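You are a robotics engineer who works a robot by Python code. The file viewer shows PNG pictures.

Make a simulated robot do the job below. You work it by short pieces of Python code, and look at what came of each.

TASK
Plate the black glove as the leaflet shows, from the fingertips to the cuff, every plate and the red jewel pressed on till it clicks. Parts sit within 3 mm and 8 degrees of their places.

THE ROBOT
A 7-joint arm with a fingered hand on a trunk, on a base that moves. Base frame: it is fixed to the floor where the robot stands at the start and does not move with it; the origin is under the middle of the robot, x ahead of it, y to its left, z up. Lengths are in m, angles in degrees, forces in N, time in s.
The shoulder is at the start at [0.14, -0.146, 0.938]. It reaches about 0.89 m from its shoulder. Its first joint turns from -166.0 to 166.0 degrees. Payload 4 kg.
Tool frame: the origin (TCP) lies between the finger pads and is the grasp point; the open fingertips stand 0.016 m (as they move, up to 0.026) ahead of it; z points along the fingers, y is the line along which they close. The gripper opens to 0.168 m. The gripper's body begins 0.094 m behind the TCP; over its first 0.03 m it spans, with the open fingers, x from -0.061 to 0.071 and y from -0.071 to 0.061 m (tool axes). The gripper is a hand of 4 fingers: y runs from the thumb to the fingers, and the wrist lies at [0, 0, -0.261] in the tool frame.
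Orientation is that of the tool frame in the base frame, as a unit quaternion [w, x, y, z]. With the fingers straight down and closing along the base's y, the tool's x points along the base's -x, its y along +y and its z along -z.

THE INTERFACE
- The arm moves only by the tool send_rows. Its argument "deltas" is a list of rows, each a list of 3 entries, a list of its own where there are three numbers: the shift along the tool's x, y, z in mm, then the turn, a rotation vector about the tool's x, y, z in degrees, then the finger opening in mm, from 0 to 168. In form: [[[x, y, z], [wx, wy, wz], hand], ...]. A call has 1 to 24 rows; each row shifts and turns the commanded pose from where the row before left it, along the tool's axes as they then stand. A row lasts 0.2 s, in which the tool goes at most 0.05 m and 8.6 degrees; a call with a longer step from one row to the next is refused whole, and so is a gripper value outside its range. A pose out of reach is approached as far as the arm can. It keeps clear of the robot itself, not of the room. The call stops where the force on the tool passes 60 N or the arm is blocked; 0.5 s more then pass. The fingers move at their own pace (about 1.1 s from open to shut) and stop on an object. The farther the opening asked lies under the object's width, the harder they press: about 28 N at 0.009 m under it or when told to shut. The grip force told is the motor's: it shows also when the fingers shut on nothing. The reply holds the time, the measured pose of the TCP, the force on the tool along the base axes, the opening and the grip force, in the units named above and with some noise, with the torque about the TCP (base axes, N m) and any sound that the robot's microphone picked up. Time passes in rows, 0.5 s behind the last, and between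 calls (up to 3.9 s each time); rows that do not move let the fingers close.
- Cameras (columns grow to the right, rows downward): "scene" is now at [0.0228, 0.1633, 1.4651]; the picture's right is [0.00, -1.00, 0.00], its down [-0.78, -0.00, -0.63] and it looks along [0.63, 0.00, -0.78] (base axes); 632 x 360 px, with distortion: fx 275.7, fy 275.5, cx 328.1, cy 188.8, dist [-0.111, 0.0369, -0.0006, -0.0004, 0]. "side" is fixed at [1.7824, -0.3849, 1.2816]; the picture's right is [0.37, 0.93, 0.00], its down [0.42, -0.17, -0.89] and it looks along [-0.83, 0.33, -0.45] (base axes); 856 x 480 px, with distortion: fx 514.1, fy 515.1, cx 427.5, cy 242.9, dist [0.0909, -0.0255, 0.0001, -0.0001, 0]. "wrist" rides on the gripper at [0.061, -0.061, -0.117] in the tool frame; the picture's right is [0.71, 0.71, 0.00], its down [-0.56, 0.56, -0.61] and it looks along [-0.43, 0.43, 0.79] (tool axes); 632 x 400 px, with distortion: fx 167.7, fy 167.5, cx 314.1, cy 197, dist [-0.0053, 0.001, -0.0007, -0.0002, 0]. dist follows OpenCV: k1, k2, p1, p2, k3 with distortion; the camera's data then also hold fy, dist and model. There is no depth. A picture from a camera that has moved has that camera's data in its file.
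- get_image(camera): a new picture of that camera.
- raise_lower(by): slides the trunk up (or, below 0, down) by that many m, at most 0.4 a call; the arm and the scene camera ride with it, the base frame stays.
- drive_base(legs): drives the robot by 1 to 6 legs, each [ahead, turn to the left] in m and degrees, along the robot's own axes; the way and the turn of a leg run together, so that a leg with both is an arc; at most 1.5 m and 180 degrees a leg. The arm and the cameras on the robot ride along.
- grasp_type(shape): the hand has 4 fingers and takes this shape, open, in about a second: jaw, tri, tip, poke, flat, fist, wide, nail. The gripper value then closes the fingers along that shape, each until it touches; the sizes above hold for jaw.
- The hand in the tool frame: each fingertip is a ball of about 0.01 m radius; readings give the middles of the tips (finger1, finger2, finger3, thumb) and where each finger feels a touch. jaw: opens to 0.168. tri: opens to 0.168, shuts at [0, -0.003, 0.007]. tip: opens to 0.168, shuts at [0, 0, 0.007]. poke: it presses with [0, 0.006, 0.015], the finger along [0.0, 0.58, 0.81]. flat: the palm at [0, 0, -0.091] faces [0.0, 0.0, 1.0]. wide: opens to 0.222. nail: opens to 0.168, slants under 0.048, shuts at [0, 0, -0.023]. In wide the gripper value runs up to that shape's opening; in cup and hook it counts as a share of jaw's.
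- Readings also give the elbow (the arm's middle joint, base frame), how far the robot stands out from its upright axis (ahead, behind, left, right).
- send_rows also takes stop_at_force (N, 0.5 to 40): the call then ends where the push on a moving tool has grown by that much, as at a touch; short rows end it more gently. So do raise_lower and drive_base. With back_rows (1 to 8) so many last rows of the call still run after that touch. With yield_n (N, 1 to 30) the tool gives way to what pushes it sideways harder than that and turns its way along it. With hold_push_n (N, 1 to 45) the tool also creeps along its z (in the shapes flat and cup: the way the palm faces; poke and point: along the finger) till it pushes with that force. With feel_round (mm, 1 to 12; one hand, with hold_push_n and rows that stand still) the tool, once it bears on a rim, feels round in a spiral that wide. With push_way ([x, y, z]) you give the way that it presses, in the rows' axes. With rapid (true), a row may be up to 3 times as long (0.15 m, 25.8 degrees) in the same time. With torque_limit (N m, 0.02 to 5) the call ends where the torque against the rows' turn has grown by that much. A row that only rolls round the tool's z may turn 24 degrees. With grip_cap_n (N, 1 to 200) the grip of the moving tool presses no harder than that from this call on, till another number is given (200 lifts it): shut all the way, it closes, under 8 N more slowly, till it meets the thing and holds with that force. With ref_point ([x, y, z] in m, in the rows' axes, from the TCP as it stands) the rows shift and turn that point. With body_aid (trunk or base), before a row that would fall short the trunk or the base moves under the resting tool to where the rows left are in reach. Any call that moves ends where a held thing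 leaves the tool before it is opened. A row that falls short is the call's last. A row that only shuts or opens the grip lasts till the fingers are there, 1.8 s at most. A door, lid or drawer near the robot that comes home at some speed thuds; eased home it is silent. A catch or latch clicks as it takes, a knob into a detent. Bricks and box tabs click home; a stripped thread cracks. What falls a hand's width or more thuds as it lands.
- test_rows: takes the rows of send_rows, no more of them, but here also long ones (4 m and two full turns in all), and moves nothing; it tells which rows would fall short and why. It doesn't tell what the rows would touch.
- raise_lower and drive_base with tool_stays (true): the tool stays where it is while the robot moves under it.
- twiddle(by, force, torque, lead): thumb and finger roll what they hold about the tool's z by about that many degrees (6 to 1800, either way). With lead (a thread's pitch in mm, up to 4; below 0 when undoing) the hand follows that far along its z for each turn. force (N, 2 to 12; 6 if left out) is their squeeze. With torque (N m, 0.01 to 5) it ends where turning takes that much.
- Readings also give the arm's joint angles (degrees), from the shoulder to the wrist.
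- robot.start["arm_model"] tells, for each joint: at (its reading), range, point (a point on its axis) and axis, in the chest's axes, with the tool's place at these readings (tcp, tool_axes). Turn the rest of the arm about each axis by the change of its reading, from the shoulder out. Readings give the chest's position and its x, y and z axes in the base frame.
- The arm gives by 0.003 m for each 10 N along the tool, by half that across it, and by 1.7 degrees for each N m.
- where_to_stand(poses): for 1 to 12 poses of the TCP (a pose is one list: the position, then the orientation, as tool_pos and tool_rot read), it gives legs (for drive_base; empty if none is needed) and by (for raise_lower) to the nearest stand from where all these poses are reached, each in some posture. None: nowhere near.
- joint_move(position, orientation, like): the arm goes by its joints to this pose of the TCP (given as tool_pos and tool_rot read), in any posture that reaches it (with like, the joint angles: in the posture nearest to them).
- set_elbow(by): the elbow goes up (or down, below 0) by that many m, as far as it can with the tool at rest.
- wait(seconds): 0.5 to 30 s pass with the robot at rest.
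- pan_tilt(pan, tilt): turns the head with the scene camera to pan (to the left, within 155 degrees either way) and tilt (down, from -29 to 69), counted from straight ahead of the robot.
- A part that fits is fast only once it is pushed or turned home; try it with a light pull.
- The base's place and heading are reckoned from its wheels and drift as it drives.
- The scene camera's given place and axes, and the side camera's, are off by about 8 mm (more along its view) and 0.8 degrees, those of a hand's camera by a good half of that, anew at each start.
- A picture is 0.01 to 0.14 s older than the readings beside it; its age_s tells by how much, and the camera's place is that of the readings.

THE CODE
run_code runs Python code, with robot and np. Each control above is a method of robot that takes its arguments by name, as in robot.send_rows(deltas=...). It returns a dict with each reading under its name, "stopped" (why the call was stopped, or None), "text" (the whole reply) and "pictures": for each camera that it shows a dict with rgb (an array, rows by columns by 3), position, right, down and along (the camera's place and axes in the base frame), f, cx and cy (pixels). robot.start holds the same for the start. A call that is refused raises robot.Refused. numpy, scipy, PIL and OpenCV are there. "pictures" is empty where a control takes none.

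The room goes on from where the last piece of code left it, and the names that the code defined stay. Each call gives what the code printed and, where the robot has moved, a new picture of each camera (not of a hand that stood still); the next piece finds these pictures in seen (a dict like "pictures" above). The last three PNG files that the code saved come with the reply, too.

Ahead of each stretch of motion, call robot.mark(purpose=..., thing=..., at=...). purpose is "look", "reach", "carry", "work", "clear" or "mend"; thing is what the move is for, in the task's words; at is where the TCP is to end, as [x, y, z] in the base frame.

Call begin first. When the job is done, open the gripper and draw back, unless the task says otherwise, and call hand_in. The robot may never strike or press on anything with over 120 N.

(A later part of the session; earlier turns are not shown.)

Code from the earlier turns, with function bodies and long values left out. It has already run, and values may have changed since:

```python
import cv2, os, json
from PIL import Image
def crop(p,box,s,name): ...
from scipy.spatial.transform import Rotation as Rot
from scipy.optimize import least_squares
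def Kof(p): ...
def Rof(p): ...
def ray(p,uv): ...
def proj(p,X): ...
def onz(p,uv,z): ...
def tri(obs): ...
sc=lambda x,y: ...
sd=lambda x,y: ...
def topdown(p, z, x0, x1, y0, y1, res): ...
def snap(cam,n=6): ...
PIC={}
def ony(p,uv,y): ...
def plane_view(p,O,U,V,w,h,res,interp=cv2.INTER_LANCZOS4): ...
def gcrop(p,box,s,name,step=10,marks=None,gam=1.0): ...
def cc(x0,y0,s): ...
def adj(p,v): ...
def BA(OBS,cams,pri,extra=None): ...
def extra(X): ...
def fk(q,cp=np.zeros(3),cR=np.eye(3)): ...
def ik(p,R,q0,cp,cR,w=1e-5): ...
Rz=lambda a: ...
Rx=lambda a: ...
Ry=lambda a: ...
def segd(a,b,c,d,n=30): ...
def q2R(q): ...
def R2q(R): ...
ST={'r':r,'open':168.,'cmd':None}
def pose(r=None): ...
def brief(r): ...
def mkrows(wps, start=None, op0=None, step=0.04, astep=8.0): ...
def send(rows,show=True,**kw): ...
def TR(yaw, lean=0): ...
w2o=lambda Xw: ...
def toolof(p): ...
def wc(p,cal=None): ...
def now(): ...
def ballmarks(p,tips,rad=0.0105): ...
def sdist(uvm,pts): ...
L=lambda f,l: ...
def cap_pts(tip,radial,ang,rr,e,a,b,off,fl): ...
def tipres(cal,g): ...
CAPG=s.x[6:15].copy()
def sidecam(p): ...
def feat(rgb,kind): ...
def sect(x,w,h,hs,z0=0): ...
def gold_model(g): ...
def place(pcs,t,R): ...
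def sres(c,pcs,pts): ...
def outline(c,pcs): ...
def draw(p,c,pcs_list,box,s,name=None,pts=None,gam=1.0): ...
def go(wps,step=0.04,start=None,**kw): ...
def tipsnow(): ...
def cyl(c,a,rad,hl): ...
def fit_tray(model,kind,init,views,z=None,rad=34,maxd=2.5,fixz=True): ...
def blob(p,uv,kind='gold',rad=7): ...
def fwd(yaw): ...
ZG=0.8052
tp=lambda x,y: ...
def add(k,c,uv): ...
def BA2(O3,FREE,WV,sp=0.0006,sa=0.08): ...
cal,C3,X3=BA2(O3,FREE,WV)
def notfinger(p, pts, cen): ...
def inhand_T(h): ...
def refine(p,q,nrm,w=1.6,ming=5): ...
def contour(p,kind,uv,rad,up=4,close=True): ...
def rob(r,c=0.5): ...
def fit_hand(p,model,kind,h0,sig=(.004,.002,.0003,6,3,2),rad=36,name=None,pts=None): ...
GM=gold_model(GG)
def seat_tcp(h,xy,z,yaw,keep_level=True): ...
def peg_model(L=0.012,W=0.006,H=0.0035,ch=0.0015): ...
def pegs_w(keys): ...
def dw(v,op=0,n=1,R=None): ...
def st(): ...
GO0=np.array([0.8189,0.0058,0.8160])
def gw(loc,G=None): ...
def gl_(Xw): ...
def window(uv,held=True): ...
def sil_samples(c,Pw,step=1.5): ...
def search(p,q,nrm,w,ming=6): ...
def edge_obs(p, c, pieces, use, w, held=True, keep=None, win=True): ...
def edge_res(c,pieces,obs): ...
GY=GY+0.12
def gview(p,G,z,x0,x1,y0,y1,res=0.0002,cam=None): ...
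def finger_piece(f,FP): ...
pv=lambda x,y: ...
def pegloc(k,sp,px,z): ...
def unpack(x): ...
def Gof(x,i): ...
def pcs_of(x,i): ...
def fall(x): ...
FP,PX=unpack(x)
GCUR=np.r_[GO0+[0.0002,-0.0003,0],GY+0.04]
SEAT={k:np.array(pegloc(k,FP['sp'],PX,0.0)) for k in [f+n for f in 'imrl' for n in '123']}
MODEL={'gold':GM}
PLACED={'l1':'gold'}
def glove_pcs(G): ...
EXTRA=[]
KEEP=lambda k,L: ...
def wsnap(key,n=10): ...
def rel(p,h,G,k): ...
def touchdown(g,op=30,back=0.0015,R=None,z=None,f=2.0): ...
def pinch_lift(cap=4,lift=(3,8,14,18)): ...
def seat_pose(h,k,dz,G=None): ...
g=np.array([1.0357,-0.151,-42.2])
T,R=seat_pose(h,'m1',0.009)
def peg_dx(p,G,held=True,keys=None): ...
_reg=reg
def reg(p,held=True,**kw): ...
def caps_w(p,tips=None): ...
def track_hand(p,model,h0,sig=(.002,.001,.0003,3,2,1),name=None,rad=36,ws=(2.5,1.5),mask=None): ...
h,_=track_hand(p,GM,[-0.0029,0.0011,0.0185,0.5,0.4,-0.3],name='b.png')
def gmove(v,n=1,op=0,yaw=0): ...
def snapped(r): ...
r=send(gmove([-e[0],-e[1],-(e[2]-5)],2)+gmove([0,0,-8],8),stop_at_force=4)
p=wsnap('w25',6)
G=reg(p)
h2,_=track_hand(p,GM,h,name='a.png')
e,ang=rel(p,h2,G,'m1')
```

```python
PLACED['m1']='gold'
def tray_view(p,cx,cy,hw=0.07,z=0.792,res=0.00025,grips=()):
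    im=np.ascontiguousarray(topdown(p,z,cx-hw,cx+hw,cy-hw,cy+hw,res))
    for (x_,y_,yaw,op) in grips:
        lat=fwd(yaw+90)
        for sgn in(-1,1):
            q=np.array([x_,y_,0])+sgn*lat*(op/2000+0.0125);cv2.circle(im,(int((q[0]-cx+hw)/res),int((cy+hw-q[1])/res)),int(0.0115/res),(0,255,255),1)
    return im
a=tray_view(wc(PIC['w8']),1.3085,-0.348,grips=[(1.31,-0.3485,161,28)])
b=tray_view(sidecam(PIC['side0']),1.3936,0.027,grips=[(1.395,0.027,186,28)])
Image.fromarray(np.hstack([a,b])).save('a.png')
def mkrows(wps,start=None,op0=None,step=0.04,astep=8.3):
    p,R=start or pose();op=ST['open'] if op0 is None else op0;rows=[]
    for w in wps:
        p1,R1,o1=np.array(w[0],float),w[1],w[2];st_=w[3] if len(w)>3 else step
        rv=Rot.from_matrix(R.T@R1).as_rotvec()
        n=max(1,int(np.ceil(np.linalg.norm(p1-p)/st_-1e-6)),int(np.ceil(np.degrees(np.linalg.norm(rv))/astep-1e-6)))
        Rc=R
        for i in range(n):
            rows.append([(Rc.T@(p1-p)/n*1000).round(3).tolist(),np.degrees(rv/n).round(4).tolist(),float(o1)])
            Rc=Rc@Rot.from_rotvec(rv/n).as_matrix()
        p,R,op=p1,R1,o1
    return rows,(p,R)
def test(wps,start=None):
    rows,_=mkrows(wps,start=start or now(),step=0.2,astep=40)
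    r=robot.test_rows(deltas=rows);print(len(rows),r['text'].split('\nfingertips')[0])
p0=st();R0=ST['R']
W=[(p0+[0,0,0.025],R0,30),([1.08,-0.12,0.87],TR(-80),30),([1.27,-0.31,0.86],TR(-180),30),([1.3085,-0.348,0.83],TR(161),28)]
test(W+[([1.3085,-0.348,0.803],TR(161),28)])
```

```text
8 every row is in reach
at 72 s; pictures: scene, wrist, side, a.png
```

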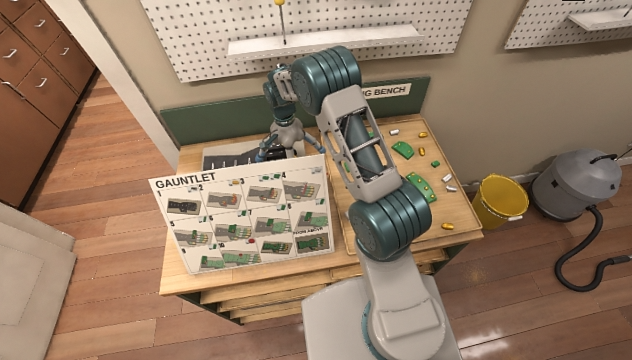

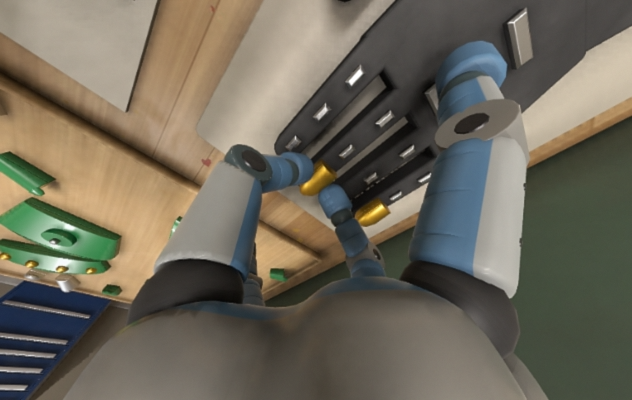

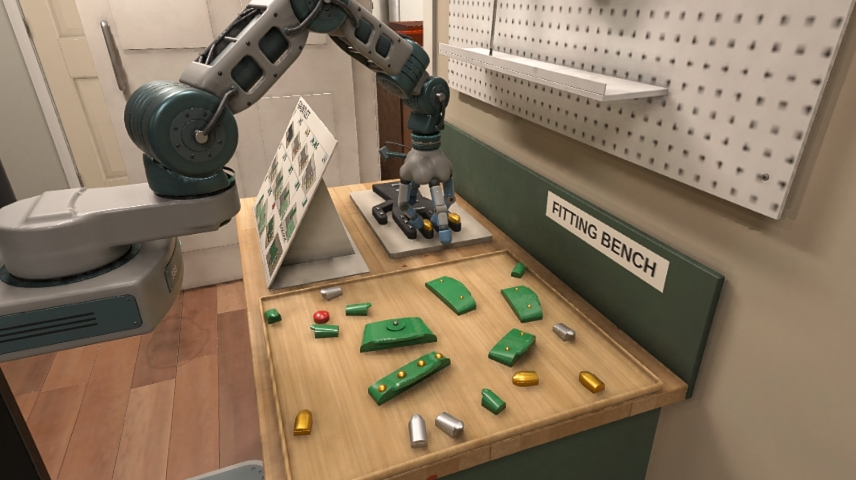

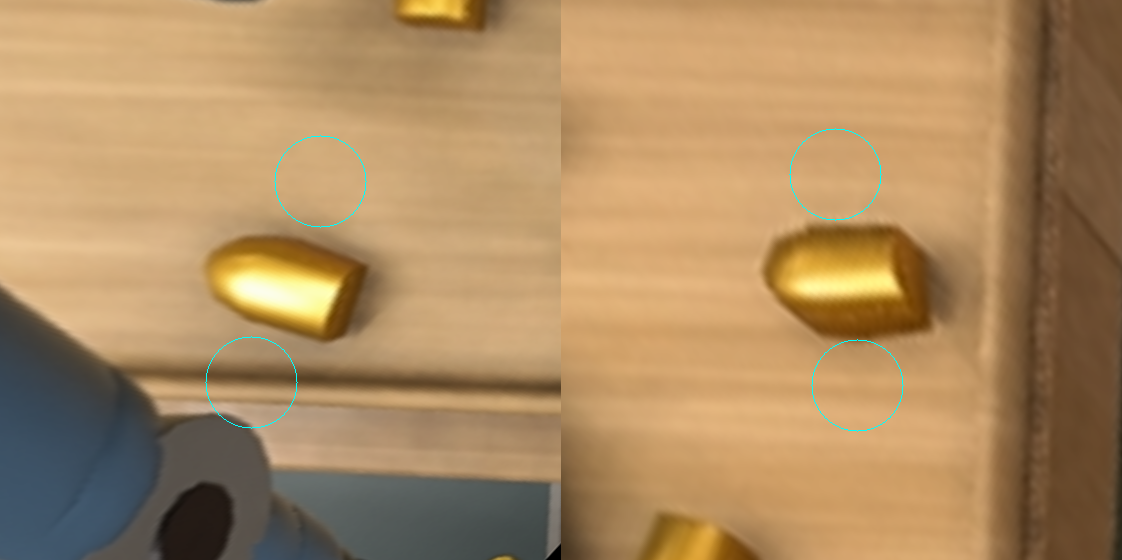

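```python
def leave(op=28,up=0.024):
    p=st();R=ST['R']
    return [(p+[0,0,0.002],R,0),(p+[0,0,0.003],R,op),(p+[0,0,0.009],R,op),(p+[0,0,up],R,op)]
robot.mark(purpose='clear',thing='the gold plate on the middle finger',at=(st()+[0,0,0.024]).tolist())
r=go(leave(24))
g=np.array([1.3085,-0.3483,161.0])
robot.mark(purpose='reach',thing='the third gold fingertip plate',at=[g[0],g[1],0.805])
r=go([([1.08,-0.12,0.87],TR(-80),24),([1.27,-0.31,0.858],TR(-178),24),([g[0],g[1],0.83],TR(g[2]),24,0.02)])
p=wsnap('w26');g,a=fit_tray(GM,'gold',g,[wc(p)],rad=30)
b=tray_view(wc(p),g[0],g[1],hw=0.05,z=0.79,res=0.0002,grips=[(g[0],g[1],g[2],22)])
Image.fromarray(a).save('a.png');Image.fromarray(b).save('b.png');print(tipsnow())
```

```text
t 72.8 p [0.8848 0.0013 0.8599] yaw -3.2 z [-0.004  0.002 -1.   ] F [-0.5, 0.0, -0.1] T [0.0, -0.01, 0.0] w 0.0245 g 0.1 q [-2.8, -19.3, 42.4, 87.1, -0.1, 50.2, 22.4] chest z 1.1064 ["joints allow a turn about the tool's z of: [160.0, -200.0]"]
  cam-pose [0.8857 0.0002 0.8601] err mm [-1.1 -1.2  1.3] deg [-0.   -0.05 -0.08] rows 4
t 78.1 p [ 1.2902 -0.3301  0.8432] yaw 171.3 z [ 0.006 -0.    -1.   ] F [-0.1, -0.5, -0.2] T [-0.01, 0.01, 0.02] w 0.0242 g 0.0 q [1.2, 64.9, 16.3, 138.6, 0.0, 24.8, 119.5] chest z 1.1062 ["joints allow a turn about the tool's z of: [50.0, -290.0]"]
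t 78.9 p [ 1.3083 -0.349   0.8324] yaw 161.1 z [ 0.001 -0.004 -1.   ] F [-0.4, -0.4, -0.3] T [0.0, 0.0, 0.0] w 0.0242 g 0.1 q [-0.5, 71.8, 21.6, 134.4, 0.2, 24.0, 124.4] chest z 1.1084 ["joints allow a turn about the tool's z of: [40.0, -300.0]"]
  cam-pose [ 1.3078 -0.3492  0.8308] err mm [-0.7 -0.9  0.8] deg [-0.15 -0.08  0.15] rows 26
fit [  1.3068  -0.3492 159.1709] med res 0.14
[[ 0.1247 -0.0005 -0.0129]
 [ 0.0012  0.0215  0.0068]
 [-0.1229 -0.0016 -0.0125]
 [ 0.0009 -0.0227  0.0067]]
at 79 s; pictures: scene, wrist, side, a.png, b.png
```

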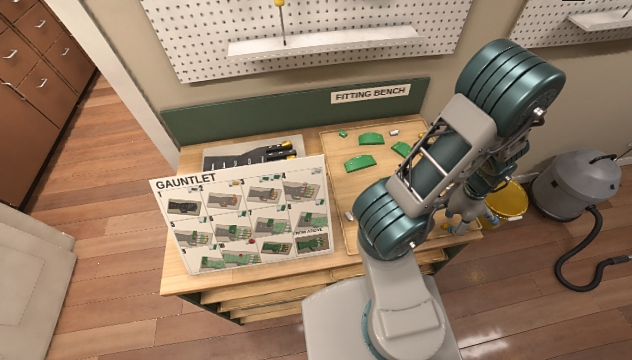

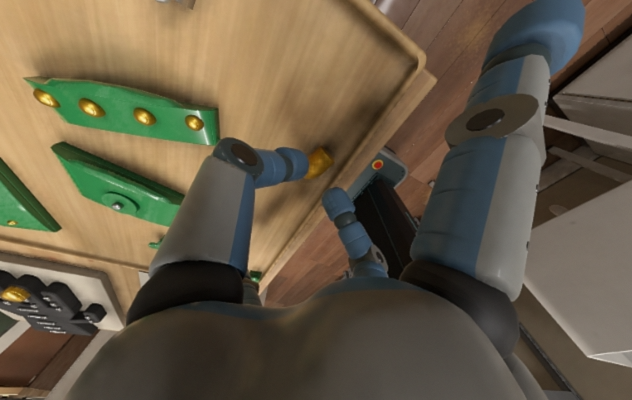

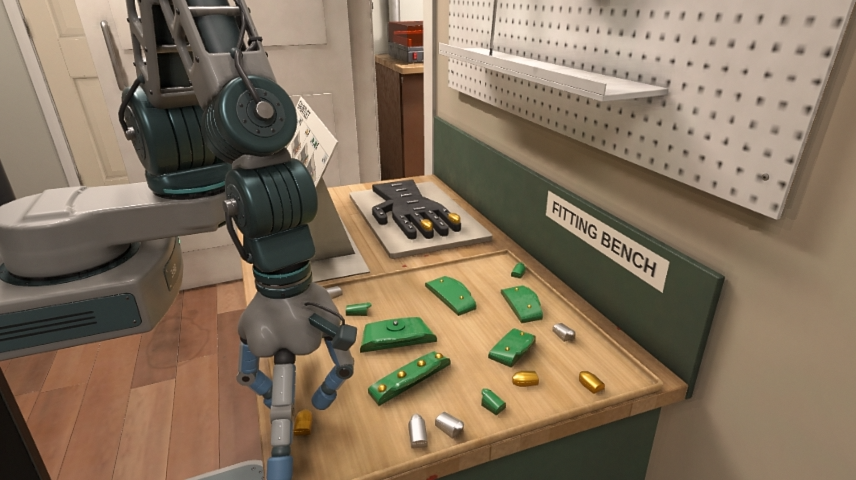

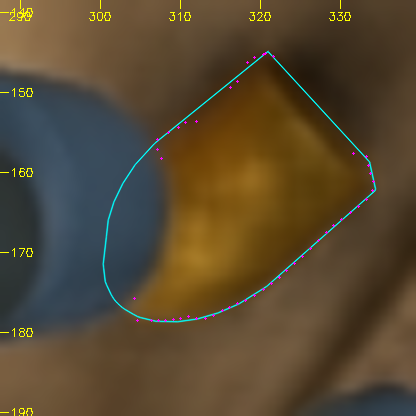

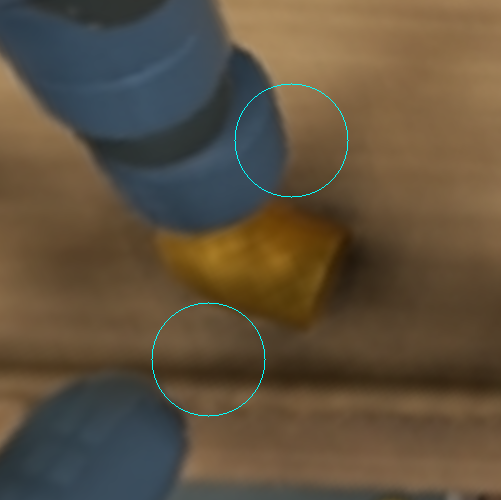

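```python
g[2]=160.3;g2=g.copy();g2[:2]-=0.0025*fwd(g[2]+90)[:2]
r=touchdown(g2,op=24,back=0.0005);print(r['fingertips'])
```

```text
t 81.6 p [ 1.3097 -0.3454  0.8052] yaw 160.2 z [ 0.003 -0.005 -1.   ] F [0.3, 2.2, 0.4] T [0.02, 0.0, -0.03] w 0.0256 g 0.1 q [-0.4, 71.1, 27.3, 133.4, 0.2, 19.2, 126.0] chest z 1.1084 ['touch: [-, [0.0058, 0.0272, 0.0123], -, -]', "joints allow a turn about the tool's z of: [40.0, -300.0]", "stopped in row 10: the force on the tool changed by as much as was asked; the commanded pose now lies on the row's line, as far along as the tool got"]
  cam-pose [ 1.3097 -0.3457  0.8048] err mm [1.5 1.3 2.6] deg [-0.22 -0.14 -0.14] rows 10
[[0.1246, 0.0, -0.0119], [0.0003, 0.021, 0.0053], [-0.1239, -0.0005, -0.0128], [0.0002, -0.0226, 0.0056]]
at 82 s; pictures: scene, wrist, side
```

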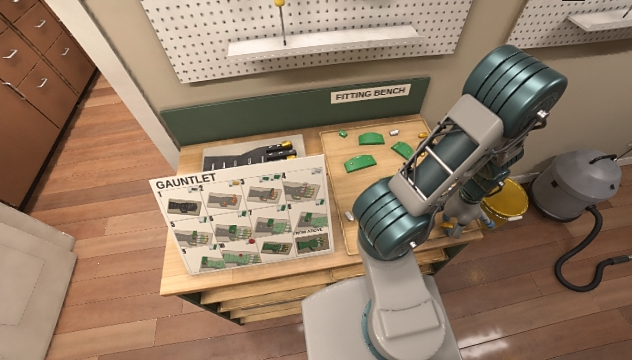

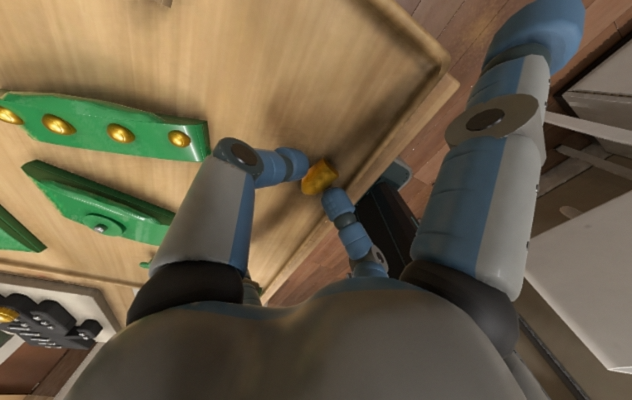

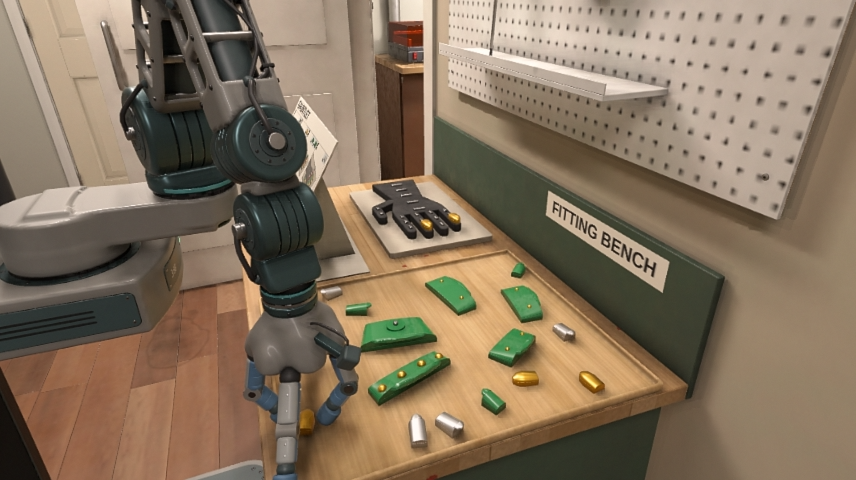

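```python
st();r=send(dw([0,0.0005*1000,-0.6],24)+[[[0,0,0],[0,0,0],0]]*2+sum([dw([0,0,z]) for z in (3,8,14,18)],[]),grip_cap_n=4);print(r['fingertips'],r.get('touch'))
p=wsnap('w27')
h,a=fit_hand(p,GM,'gold',[-0.002,0.0,0.0185,0,0,0]);h,b=track_hand(p,GM,h);Image.fromarray(np.hstack([a,b])).save('a.png')
im=np.ascontiguousarray(gview(PIC['scene0'],GCUR,0.0,-0.24,0.1,-0.11,0.1,0.0003,cam=C3['scene0o']))
Image.fromarray((255*(im/255.)**0.7).astype(np.uint8)).save('b.png')
```

```text
t 83.9 p [ 1.3092 -0.3475  0.8277] yaw 160.2 z [ 0.001 -0.004 -1.   ] F [-0.2, 0.3, 0.5] T [-0.02, -0.02, 0.0] w 0.0001 g 2.0 q [-0.3, 71.2, 22.4, 134.3, 0.3, 23.3, 125.8] chest z 1.1077 ["joints allow a turn about the tool's z of: [40.0, -300.0]", 'stopped in row 7: the held thing left the tool; the commanded pose is now the measured one']
[[0.1222, -0.0001, -0.0118], [0.0, 0.008, 0.0075], [-0.1233, 0.0003, -0.0121], [0.0011, -0.0101, 0.0068]] None
in hand mm [ 0.1 -8.6 18.6] deg [13.5 -1.4  0.7] res 0.88 35
in hand mm [-1.1 -8.9 18.6] deg [13.5 -1.3  0.8] res 0.41 18
at 84 s; pictures: scene, wrist, side, a.png, b.png
```

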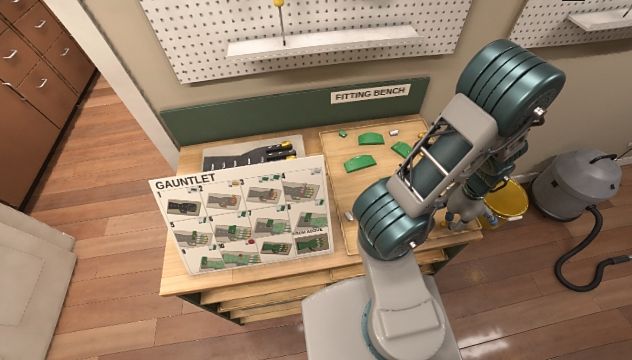

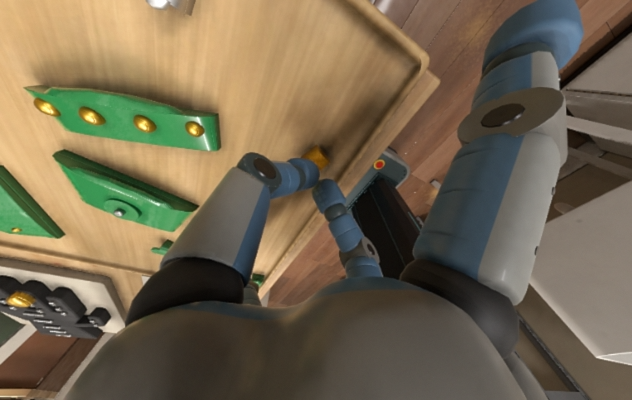

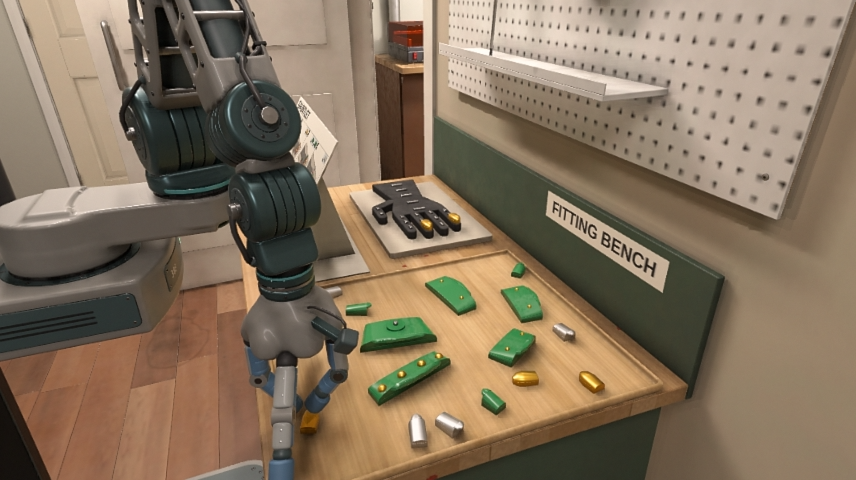

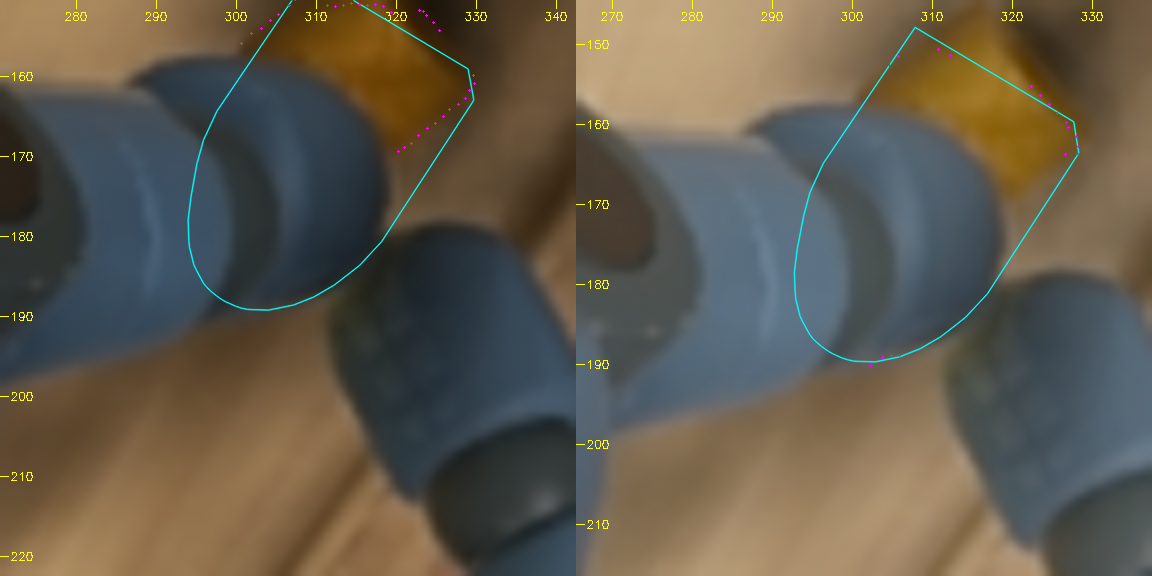

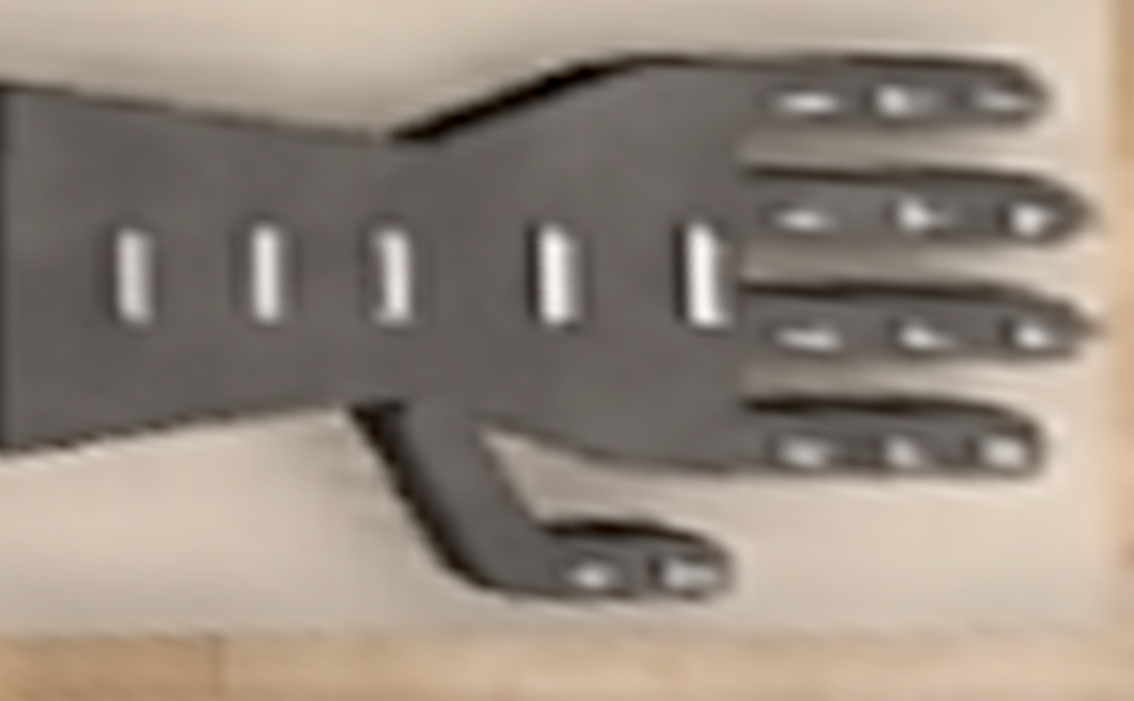

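```python
robot.mark(purpose='mend',thing='the third gold fingertip plate',at=[1.31,-0.344,0.804])
r=send([[[0,0,0],[0,0,0],24]])
p=wsnap('w28');g,a=fit_tray(GM,'gold',[1.309,-0.344,160],[wc(p)],rad=30);Image.fromarray(a).save('a.png')
gs,b=fit_tray(GM,'gold',g,[sidecam(snap('side',3))],rad=24);Image.fromarray(b).save('b.png')
Image.fromarray(tray_view(wc(p),g[0],g[1],hw=0.05,z=0.79,res=0.0002,grips=[(g[0],g[1],g[2],22)])).save('c.png')
```

```text
t 84.9 p [ 1.3094 -0.3475  0.8272] yaw 160.2 z [ 0.003 -0.005 -1.   ] F [0.1, -0.6, -0.4] T [-0.03, 0.0, -0.01] w 0.0249 g 0.0 q [-0.4, 71.2, 22.4, 134.3, 0.3, 23.2, 125.8] chest z 1.1092 ['mean force: [-0.07, -0.02, -0.07]', "joints allow a turn about the tool's z of: [40.0, -300.0]"]
fit [  1.3087  -0.3416 157.1532] med res 0.06
fit [  1.3107  -0.3399 158.413 ] med res 0.37
at 85 s; pictures: scene, wrist, side, a.png, b.png, c.png
```

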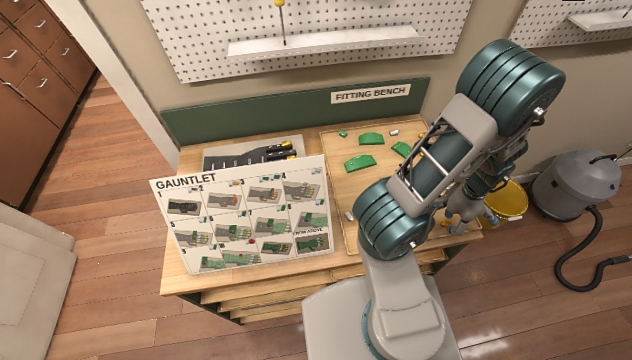

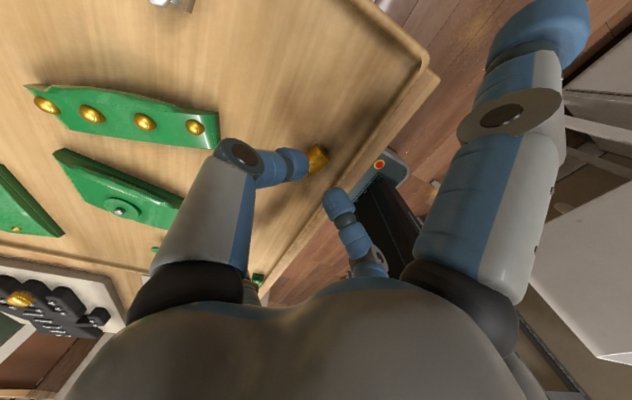

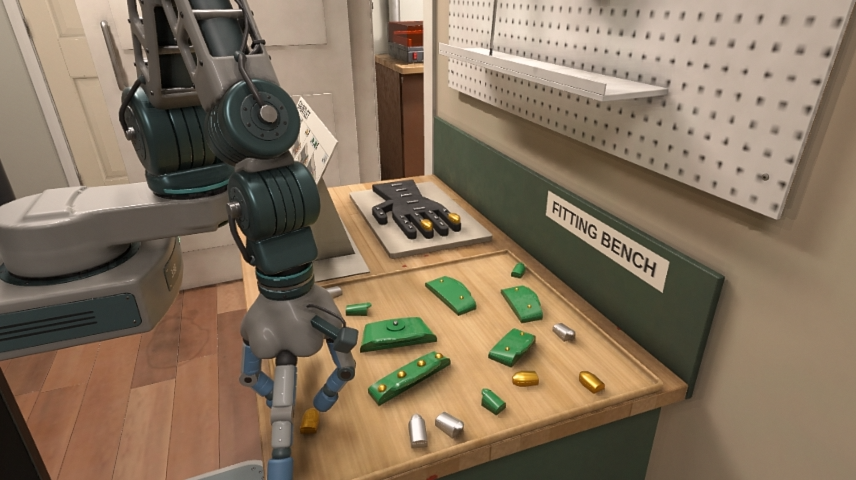

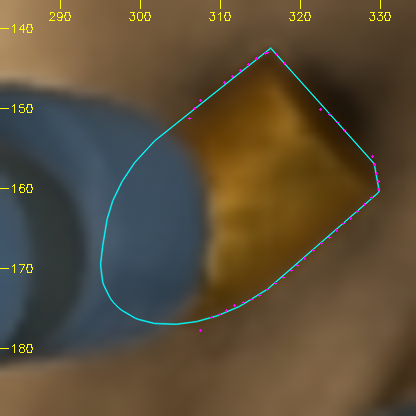

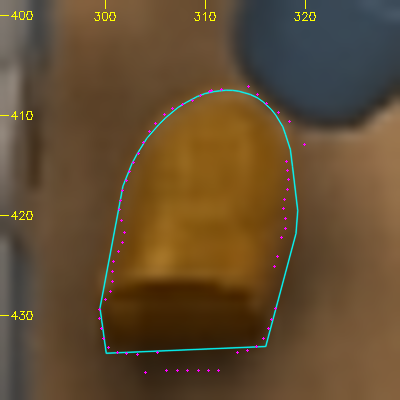

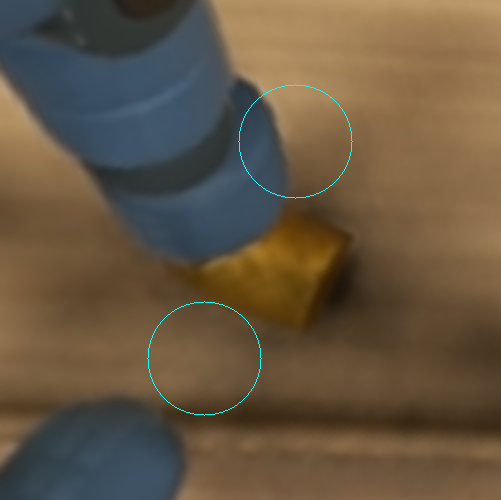

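```python
g[2]=157.7
r=touchdown(g,op=24,back=0.001);print(r['fingertips'])
r=send([[[0,0,0],[0,0,0],0]]*2,grip_cap_n=4);print(r['fingertips'],r.get('touch'))
st();robot.mark(purpose='carry',thing='the third gold fingertip plate to the thumb',at=gw(SEAT['t1']+[0,0,0.0185]).tolist())
r=send(sum([dw([0,0,z]) for z in (3,8,14,18)],[]));print(r['fingertips'],r.get('touch'))
p=wsnap('w29')
h,a=fit_hand(p,GM,'gold',[-0.002,0.0,0.0185,0,0,0]);h,b=track_hand(p,GM,h);Image.fromarray(np.hstack([a,b])).save('a.png')
```

```text
t 88.3 p [ 1.3106 -0.3398  0.8034] yaw 157.6 z [ 0.001  0.004 -1.   ] F [0.5, -0.5, 0.0] T [0.0, -0.01, -0.01] w 0.0258 g 0.0 q [-0.5, 70.6, 27.6, 133.1, -0.2, 19.1, 129.2] chest z 1.1092 ["joints allow a turn about the tool's z of: [40.0, -310.0]", "stopped in row 10: the force on the tool changed by as much as was asked; the commanded pose now lies on the row's line, as far along as the tool got"]
  cam-pose [ 1.309 -0.341  0.805] err mm [-0.7  1.1  2.8] deg [ 0.24 -0.23 -0.02] rows 10
[[0.1243, 0.0001, -0.0128], [0.0005, 0.0216, 0.0059], [-0.1234, 0.0002, -0.012], [0.0004, -0.0207, 0.006]]
t 89.8 p [ 1.3094 -0.3403  0.8055] yaw 157.6 z [ 0.001  0.004 -1.   ] F [-0.3, 0.1, -0.2] T [0.03, 0.0, -0.01] w 0.0152 g 3.9 q [-0.5, 70.6, 27.4, 133.2, -0.2, 19.2, 129.2] chest z 1.1092 ['mean force: [0.39, 0.07, 0.37]', 'touch: [-, [-0.0001, 0.0101, 0.0091], -, [0.0006, -0.0098, 0.0101]]', "joints allow a turn about the tool's z of: [40.0, -310.0]"]
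[[0.1114, -0.0001, -0.0037], [-0.0002, 0.0172, 0.0055], [-0.1112, 0.0006, -0.0021], [0.0004, -0.016, 0.0063]] [None, [-0.0001, 0.0101, 0.0091], None, [0.0006, -0.0098, 0.0101]]
t 91.0 p [ 1.3107 -0.3403  0.8252] yaw 157.6 z [ 0.001  0.004 -1.   ] F [0.4, 0.7, -0.6] T [0.02, 0.03, 0.0] w 0.0015 g 0.0 q [-0.3, 70.6, 23.4, 133.6, -0.2, 22.9, 129.2] chest z 1.1092 ["joints allow a turn about the tool's z of: [40.0, -310.0]", 'stopped in row 4: the held thing left the tool; the commanded pose is now the measured one']
[[0.123, 0.0004, -0.0126], [-0.0003, 0.0105, 0.0068], [-0.1219, 0.0005, -0.0112], [0.0002, -0.0098, 0.0066]] None
in hand mm [ 1.7 -6.  18.6] deg [14.2 -1.4  0.8] res 0.74 35
in hand mm [ 1.2 -5.8 18.6] deg [14.1 -1.3  0.8] res 0.45 18
at 91 s; pictures: scene, wrist, side, a.png
```

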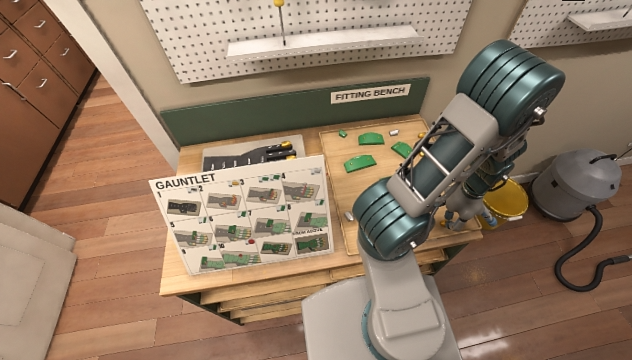

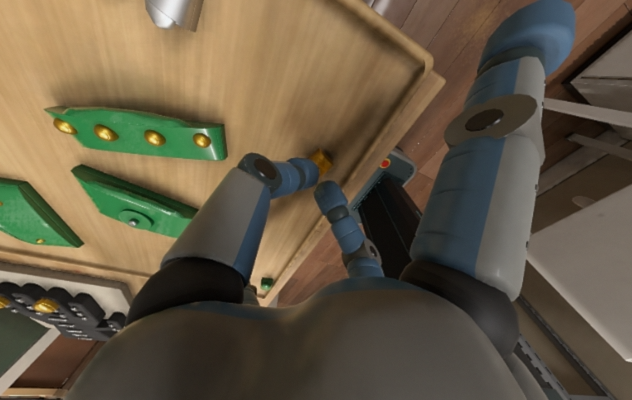

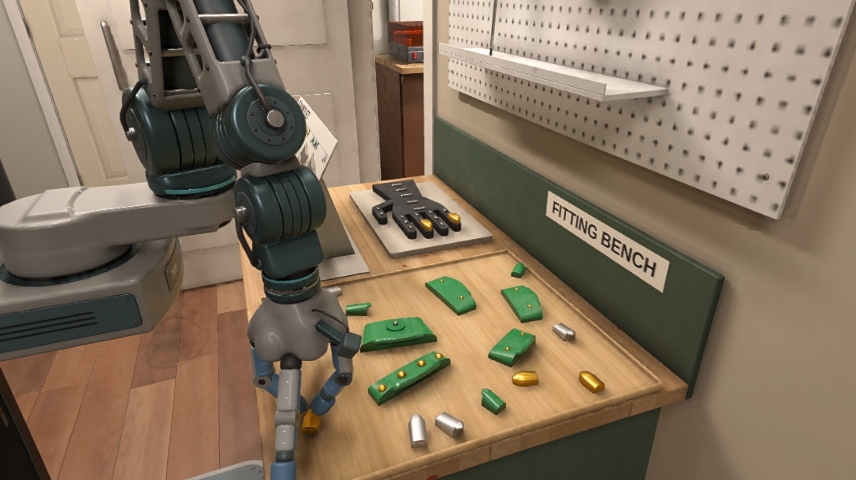

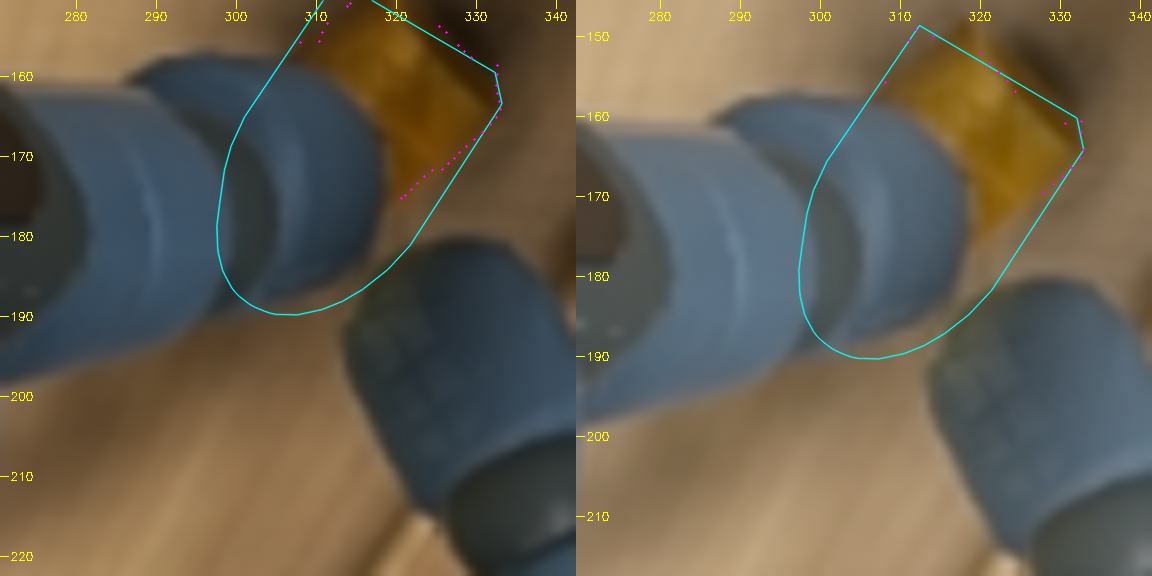

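```python
robot.mark(purpose='mend',thing='the third gold fingertip plate',at=[1.31,-0.341,0.804])
r=send([[[0,0,0],[0,0,0],24]])
p=wsnap('w30');g,a=fit_tray(GM,'gold',g,[wc(p)],rad=30);Image.fromarray(a).save('a.png')
def descend(g,op=26,back=0.001,R=None,z=None):
    R=TR(g[2]) if R is None else R;z=ZG if z is None else z
    T=np.r_[g[:2],z]-back*fwd(g[2])
    return go([(T+[0,0,0.008],R,op,0.008),(T+[0,0,0.002],R,op,0.003)])
def press_pinch(op=26,f=4,cap=4,n=4):
    Z=[[0,0,0],[0,0,0]]
    r=send([Z+[op]]*n+[Z+[0]]*3,hold_push_n=f,grip_cap_n=cap);print('  tips',r['fingertips']);return r
r=descend(g,24);r=press_pinch(24)
```

```text
t 92.6 p [ 1.3099 -0.34    0.8294] yaw 157.6 z [ 0.001  0.004 -1.   ] F [0.5, 0.0, -0.2] T [-0.02, 0.01, 0.02] w 0.0245 g 0.0 q [-0.4, 70.6, 22.3, 133.7, -0.2, 23.8, 129.1] chest z 1.1092 ['mean force: [-0.21, 0.06, 0.19]', "joints allow a turn about the tool's z of: [40.0, -310.0]"]
fit [  1.3108  -0.3384 156.7296] med res 0.15
t 94.3 p [ 1.3115 -0.3398  0.8049] yaw 156.9 z [ 0.001  0.004 -1.   ] F [-0.6, -0.4, -0.2] T [-0.02, -0.02, 0.0] w 0.0245 g 0.0 q [-0.2, 70.1, 27.8, 132.8, -0.2, 19.3, 130.4] chest z 1.1092 ["joints allow a turn about the tool's z of: [40.0, -310.0]"]
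  cam-pose [ 1.3111 -0.3389  0.8035] err mm [-0.6 -0.1 -3.7] deg [ 0.27 -0.05  0.02] rows 4
t 96.2 p [ 1.3105 -0.3393  0.8035] yaw 156.9 z [ 0.001  0.004 -1.   ] F [0.1, -1.0, 2.6] T [-0.02, 0.0, -0.01] w 0.0183 g 4.1 q [-0.2, 70.0, 28.1, 132.7, -0.1, 19.0, 130.5] chest z 1.1092 ['mean force: [-0.01, -0.38, 3.46]', 'touch: [-, [-0.0006, 0.0133, 0.0113], -, [-0.0004, -0.012, 0.0102]]', "joints allow a turn about the tool's z of: [40.0, -310.0]"]
  tips [[0.1175, -0.0002, -0.0067], [0.0, 0.017, 0.0057], [-0.1165, -0.0001, -0.0069], [-0.0006, -0.0167, 0.0056]]
at 96 s; pictures: scene, wrist, side, a.png
```

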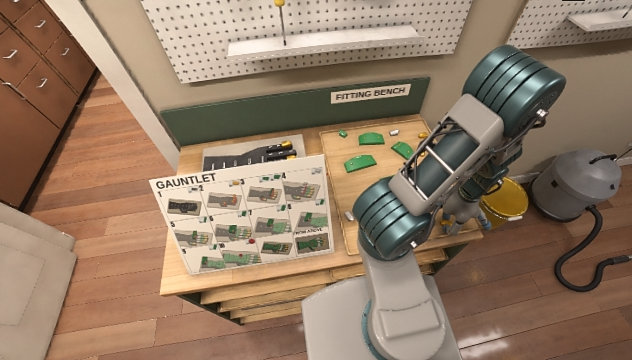

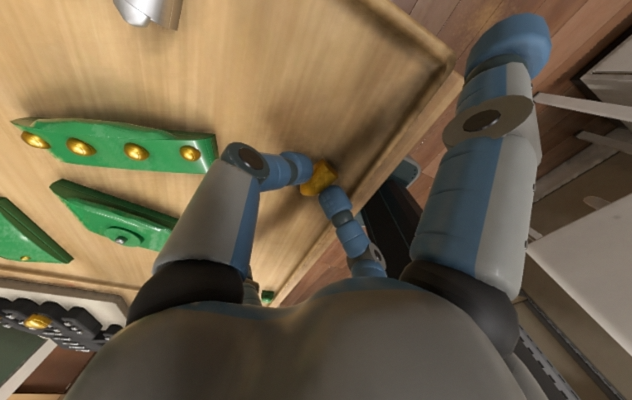

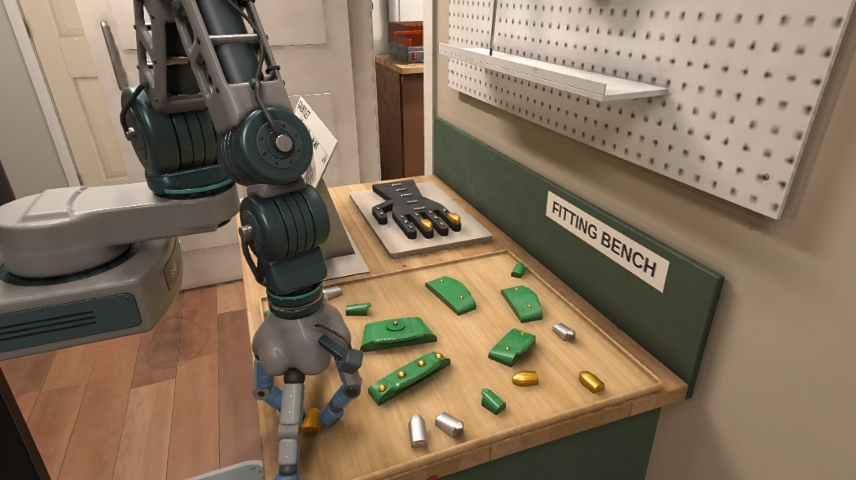

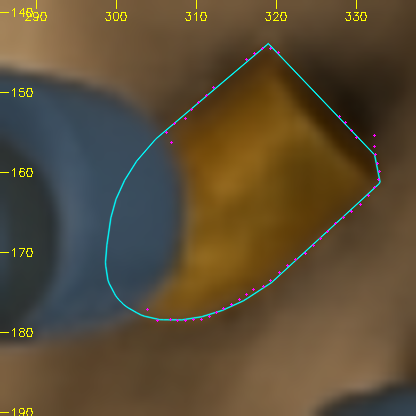

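```python
def lift(zs=(3,8,14,18)):
    st();r=send(sum([dw([0,0,z]) for z in zs],[]));print('  tips',r['fingertips']);return r
robot.mark(purpose='carry',thing='the third gold fingertip plate to the thumb',at=gw(SEAT['t1']+[0,0,0.0185]).tolist())
r=lift()
p=wsnap('w31')
h,a=fit_hand(p,GM,'gold',[-0.002,0.0,0.0178,0,0,0]);h,b=track_hand(p,GM,h);Image.fromarray(np.hstack([a,b])).save('a.png')
T,R=seat_pose(h,'t1',0.022);print(T)
W=[([1.27,-0.30,0.862],TR(-178),0),([1.07,-0.10,0.868],TR(-75),0),([0.90,-0.045,0.866],TR(-12),0),(T+[0.012,0.004,0.004],R,0,0.03)]
test(W+[(T-[0,0,0.022],R,0)])
cp=np.array(r['chest position']);cR=np.array(r['chest axes']).T
LT=(X3['leafTL'],X3['leafTR'])
for j1 in (-15,0,15):
    def f(q):
        t,Rt,_,_=fk(np.r_[j1,q],cp,cR);return np.r_[t-(T-[0,0,0.022]),0.2*Rot.from_matrix(Rt@R.T).as_rotvec()]
    s=least_squares(f,[-35,45,90,0,45,35.]);_,_,pts,axs=fk(np.r_[j1,s.x],cp,cR)
    print(j1,s.x.round(0),s.cost.round(6),[segd(pts[i],pts[i+1],*LT).round(3) for i in (2,3,4)],pts[4].round(3))
```

```text
t 97.5 p [ 1.3121 -0.3375  0.8471] yaw 156.9 z [ 0.001  0.004 -1.   ] F [-0.9, -0.1, -1.3] T [0.01, 0.02, 0.02] w 0.0179 g 3.1 q [-0.5, 70.3, 18.9, 133.5, -0.2, 27.4, 130.5] chest z 1.1092 ['touch: [-, [-0.0002, 0.0095, 0.0084], -, [0.0005, -0.0092, 0.0083]]', "joints allow a turn about the tool's z of: [40.0, -310.0]"]
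  tips [[0.1071, -0.0006, 0.0001], [0.0, 0.017, 0.0057], [-0.1069, -0.0002, -0.0002], [-0.0006, -0.0167, 0.0056]]
in hand mm [-1.2  0.8 17.8] deg [0.5 1.  0. ] res 0.11 62
in hand mm [-1.2  0.9 17.8] deg [1.  0.7 0. ] res 0.18 52
[ 0.7788 -0.0654  0.8558]
11 every row is in reach
-15 [-19.  42.  95.   0.  43.  35.] 0.0 [np.float64(0.211), np.float64(0.13), np.float64(0.125)] [ 0.805 -0.109  1.149]
0 [-39.  46.  88.   0.  46.  40.] 0.0 [np.float64(0.204), np.float64(0.128), np.float64(0.124)] [ 0.811 -0.109  1.146]
15 [-58.  52.  76.   0.  52.  43.] 0.0 [np.float64(0.196), np.float64(0.122), np.float64(0.121)] [ 0.817 -0.111  1.141]
at 97 s; pictures: scene, wrist, side, a.png
```

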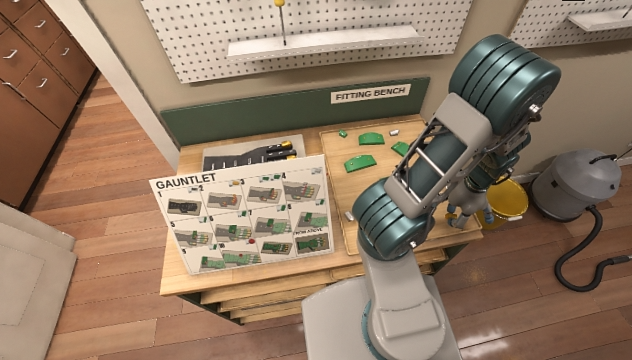

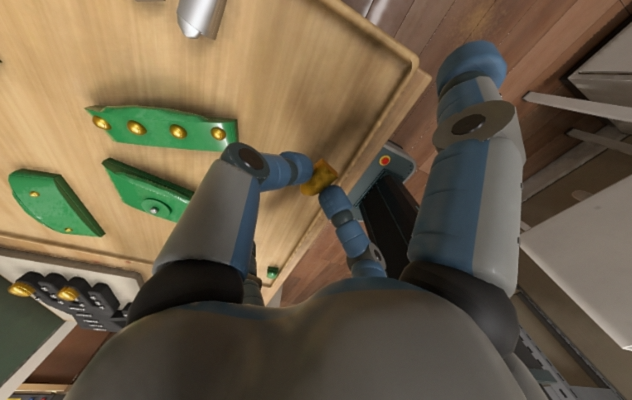

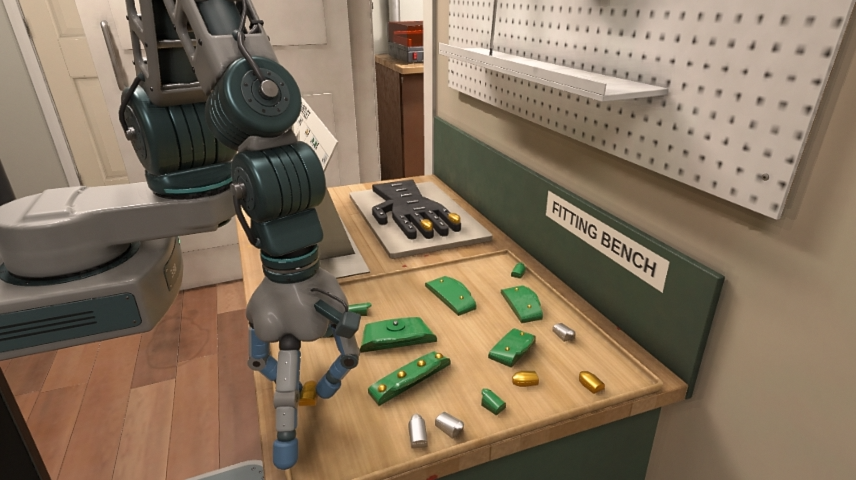

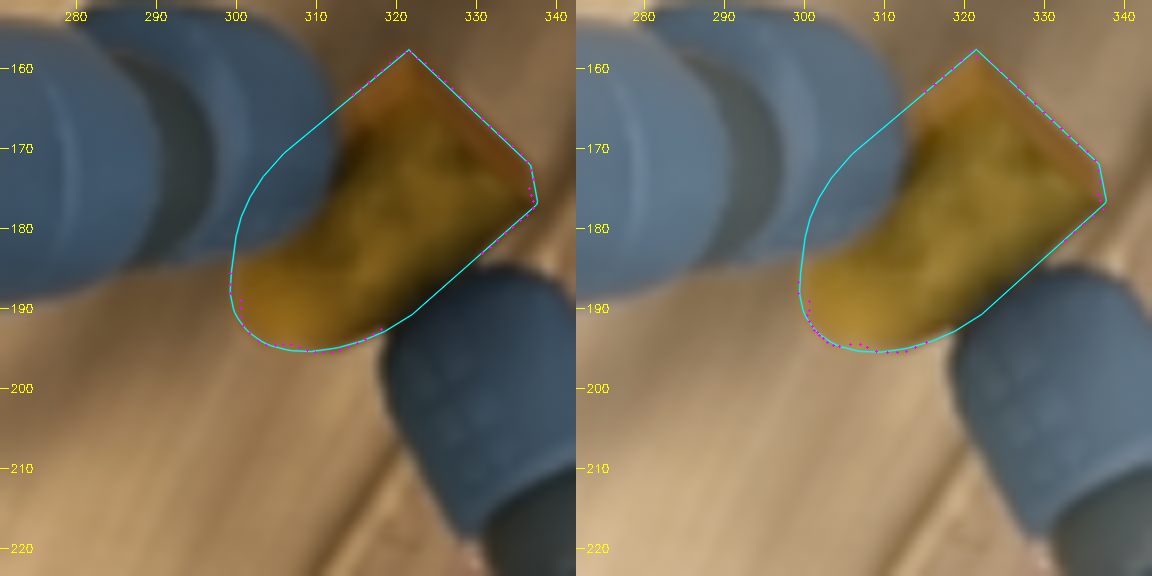

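```python
W[-1]=(T+[0.018,0.004,0.004],R,0,0.03)
r=go(W)
p=wsnap('w32',14);G=reg(p,name='a.png',box=(230,5,470,260));h,_=track_hand(p,GM,h)
im=np.ascontiguousarray((255*(gview(p,G,0.0025,-0.12,0.04,-0.1,0.05,0.000125)/255.)**0.7).astype(np.uint8))
for k in ('t1','t2','i3','m3'): cv2.drawMarker(im,(int((SEAT[k][0]+0.12)/0.000125),int((0.05-SEAT[k][1])/0.000125)),(255,0,0),cv2.MARKER_CROSS,14,1)
Image.fromarray(im).save('b.png')
```

```text
t 102.8 p [ 0.9247 -0.0525  0.8642] yaw -19.9 z [-0.002  0.    -1.   ] F [-0.6, -0.6, 0.3] T [-0.03, -0.01, 0.01] w 0.0179 g 3.6 q [-23.4, 13.2, 30.9, 107.2, -0.3, 41.8, 27.3] chest z 1.1092 ['touch: [-, [0.0001, 0.0105, 0.0087], -, [-0.0001, -0.0102, 0.0082]]', "joints allow a turn about the tool's z of: [150.0, -210.0]"]
t 104.3 p [ 0.7985 -0.0608  0.8574] yaw -3.6 z [-0.002 -0.002 -1.   ] F [0.7, 0.2, 0.6] T [0.0, 0.02, 0.0] w 0.0178 g 4.1 q [-30.7, 5.5, 36.8, 98.8, -0.2, 44.5, 25.8] chest z 1.1092 ['touch: [-, [-0.0001, 0.0103, 0.0081], -, [0.0, -0.0096, 0.0075]]', "joints allow a turn about the tool's z of: [150.0, -210.0]"]
  cam-pose [ 0.7985 -0.0608  0.8568] err mm [ 1.6  0.6 -3. ] deg [-0.11  0.19  0.13] rows 29
Traceback (most recent call last):
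  File "code50", line 18, in reg
    G=_reg(p,held,**kw);dx=peg_dx(p,G,held);print(' peg dx',(dx*1000).round(1))
  File "code48", line 18, in reg
    s=least_squares(lambda x:np.r_[rob(edge_res(c,glove_pcs(Gx(x))[0],ob),0.5 if w<3 else 1.5),x/np.array(sig)*0.7],x,x_scale=0.001);x=s.x
  File "code48", line 18, in <lambda>
    s=least_squares(lambda x:np.r_[rob(edge_res(c,glove_pcs(Gx(x))[0],ob),0.5 if w<3 else 1.5),x/np.array(sig)*0.7],x,x_scale=0.001);x=s.x
                                       ~~~~~~~~^^^^^^^^^^^^^^^^^^^^^^^^^^
  File "code45", line 52, in edge_res
    return np.concatenate([((proj(c,pieces[k][a]*(1-t[:,None])+pieces[k][b]*t[:,None])-e)*n).sum(1) for k,a,b,t,n,e in obs if len(a)])
           ~~~~~~~~~~~~~~^^^^^^^^^^^^^^^^^^^^^^^^^^^^^^^^^^^^^^^^^^^^^^^^^^^^^^^^^^^^^^^^^^^^^^^^^^^^^^^^^^^^^^^^^^^^^^^^^^^^^^^^^^^^^
ValueError: need at least one array to concatenate
at 104 s; pictures: scene, wrist, side
```

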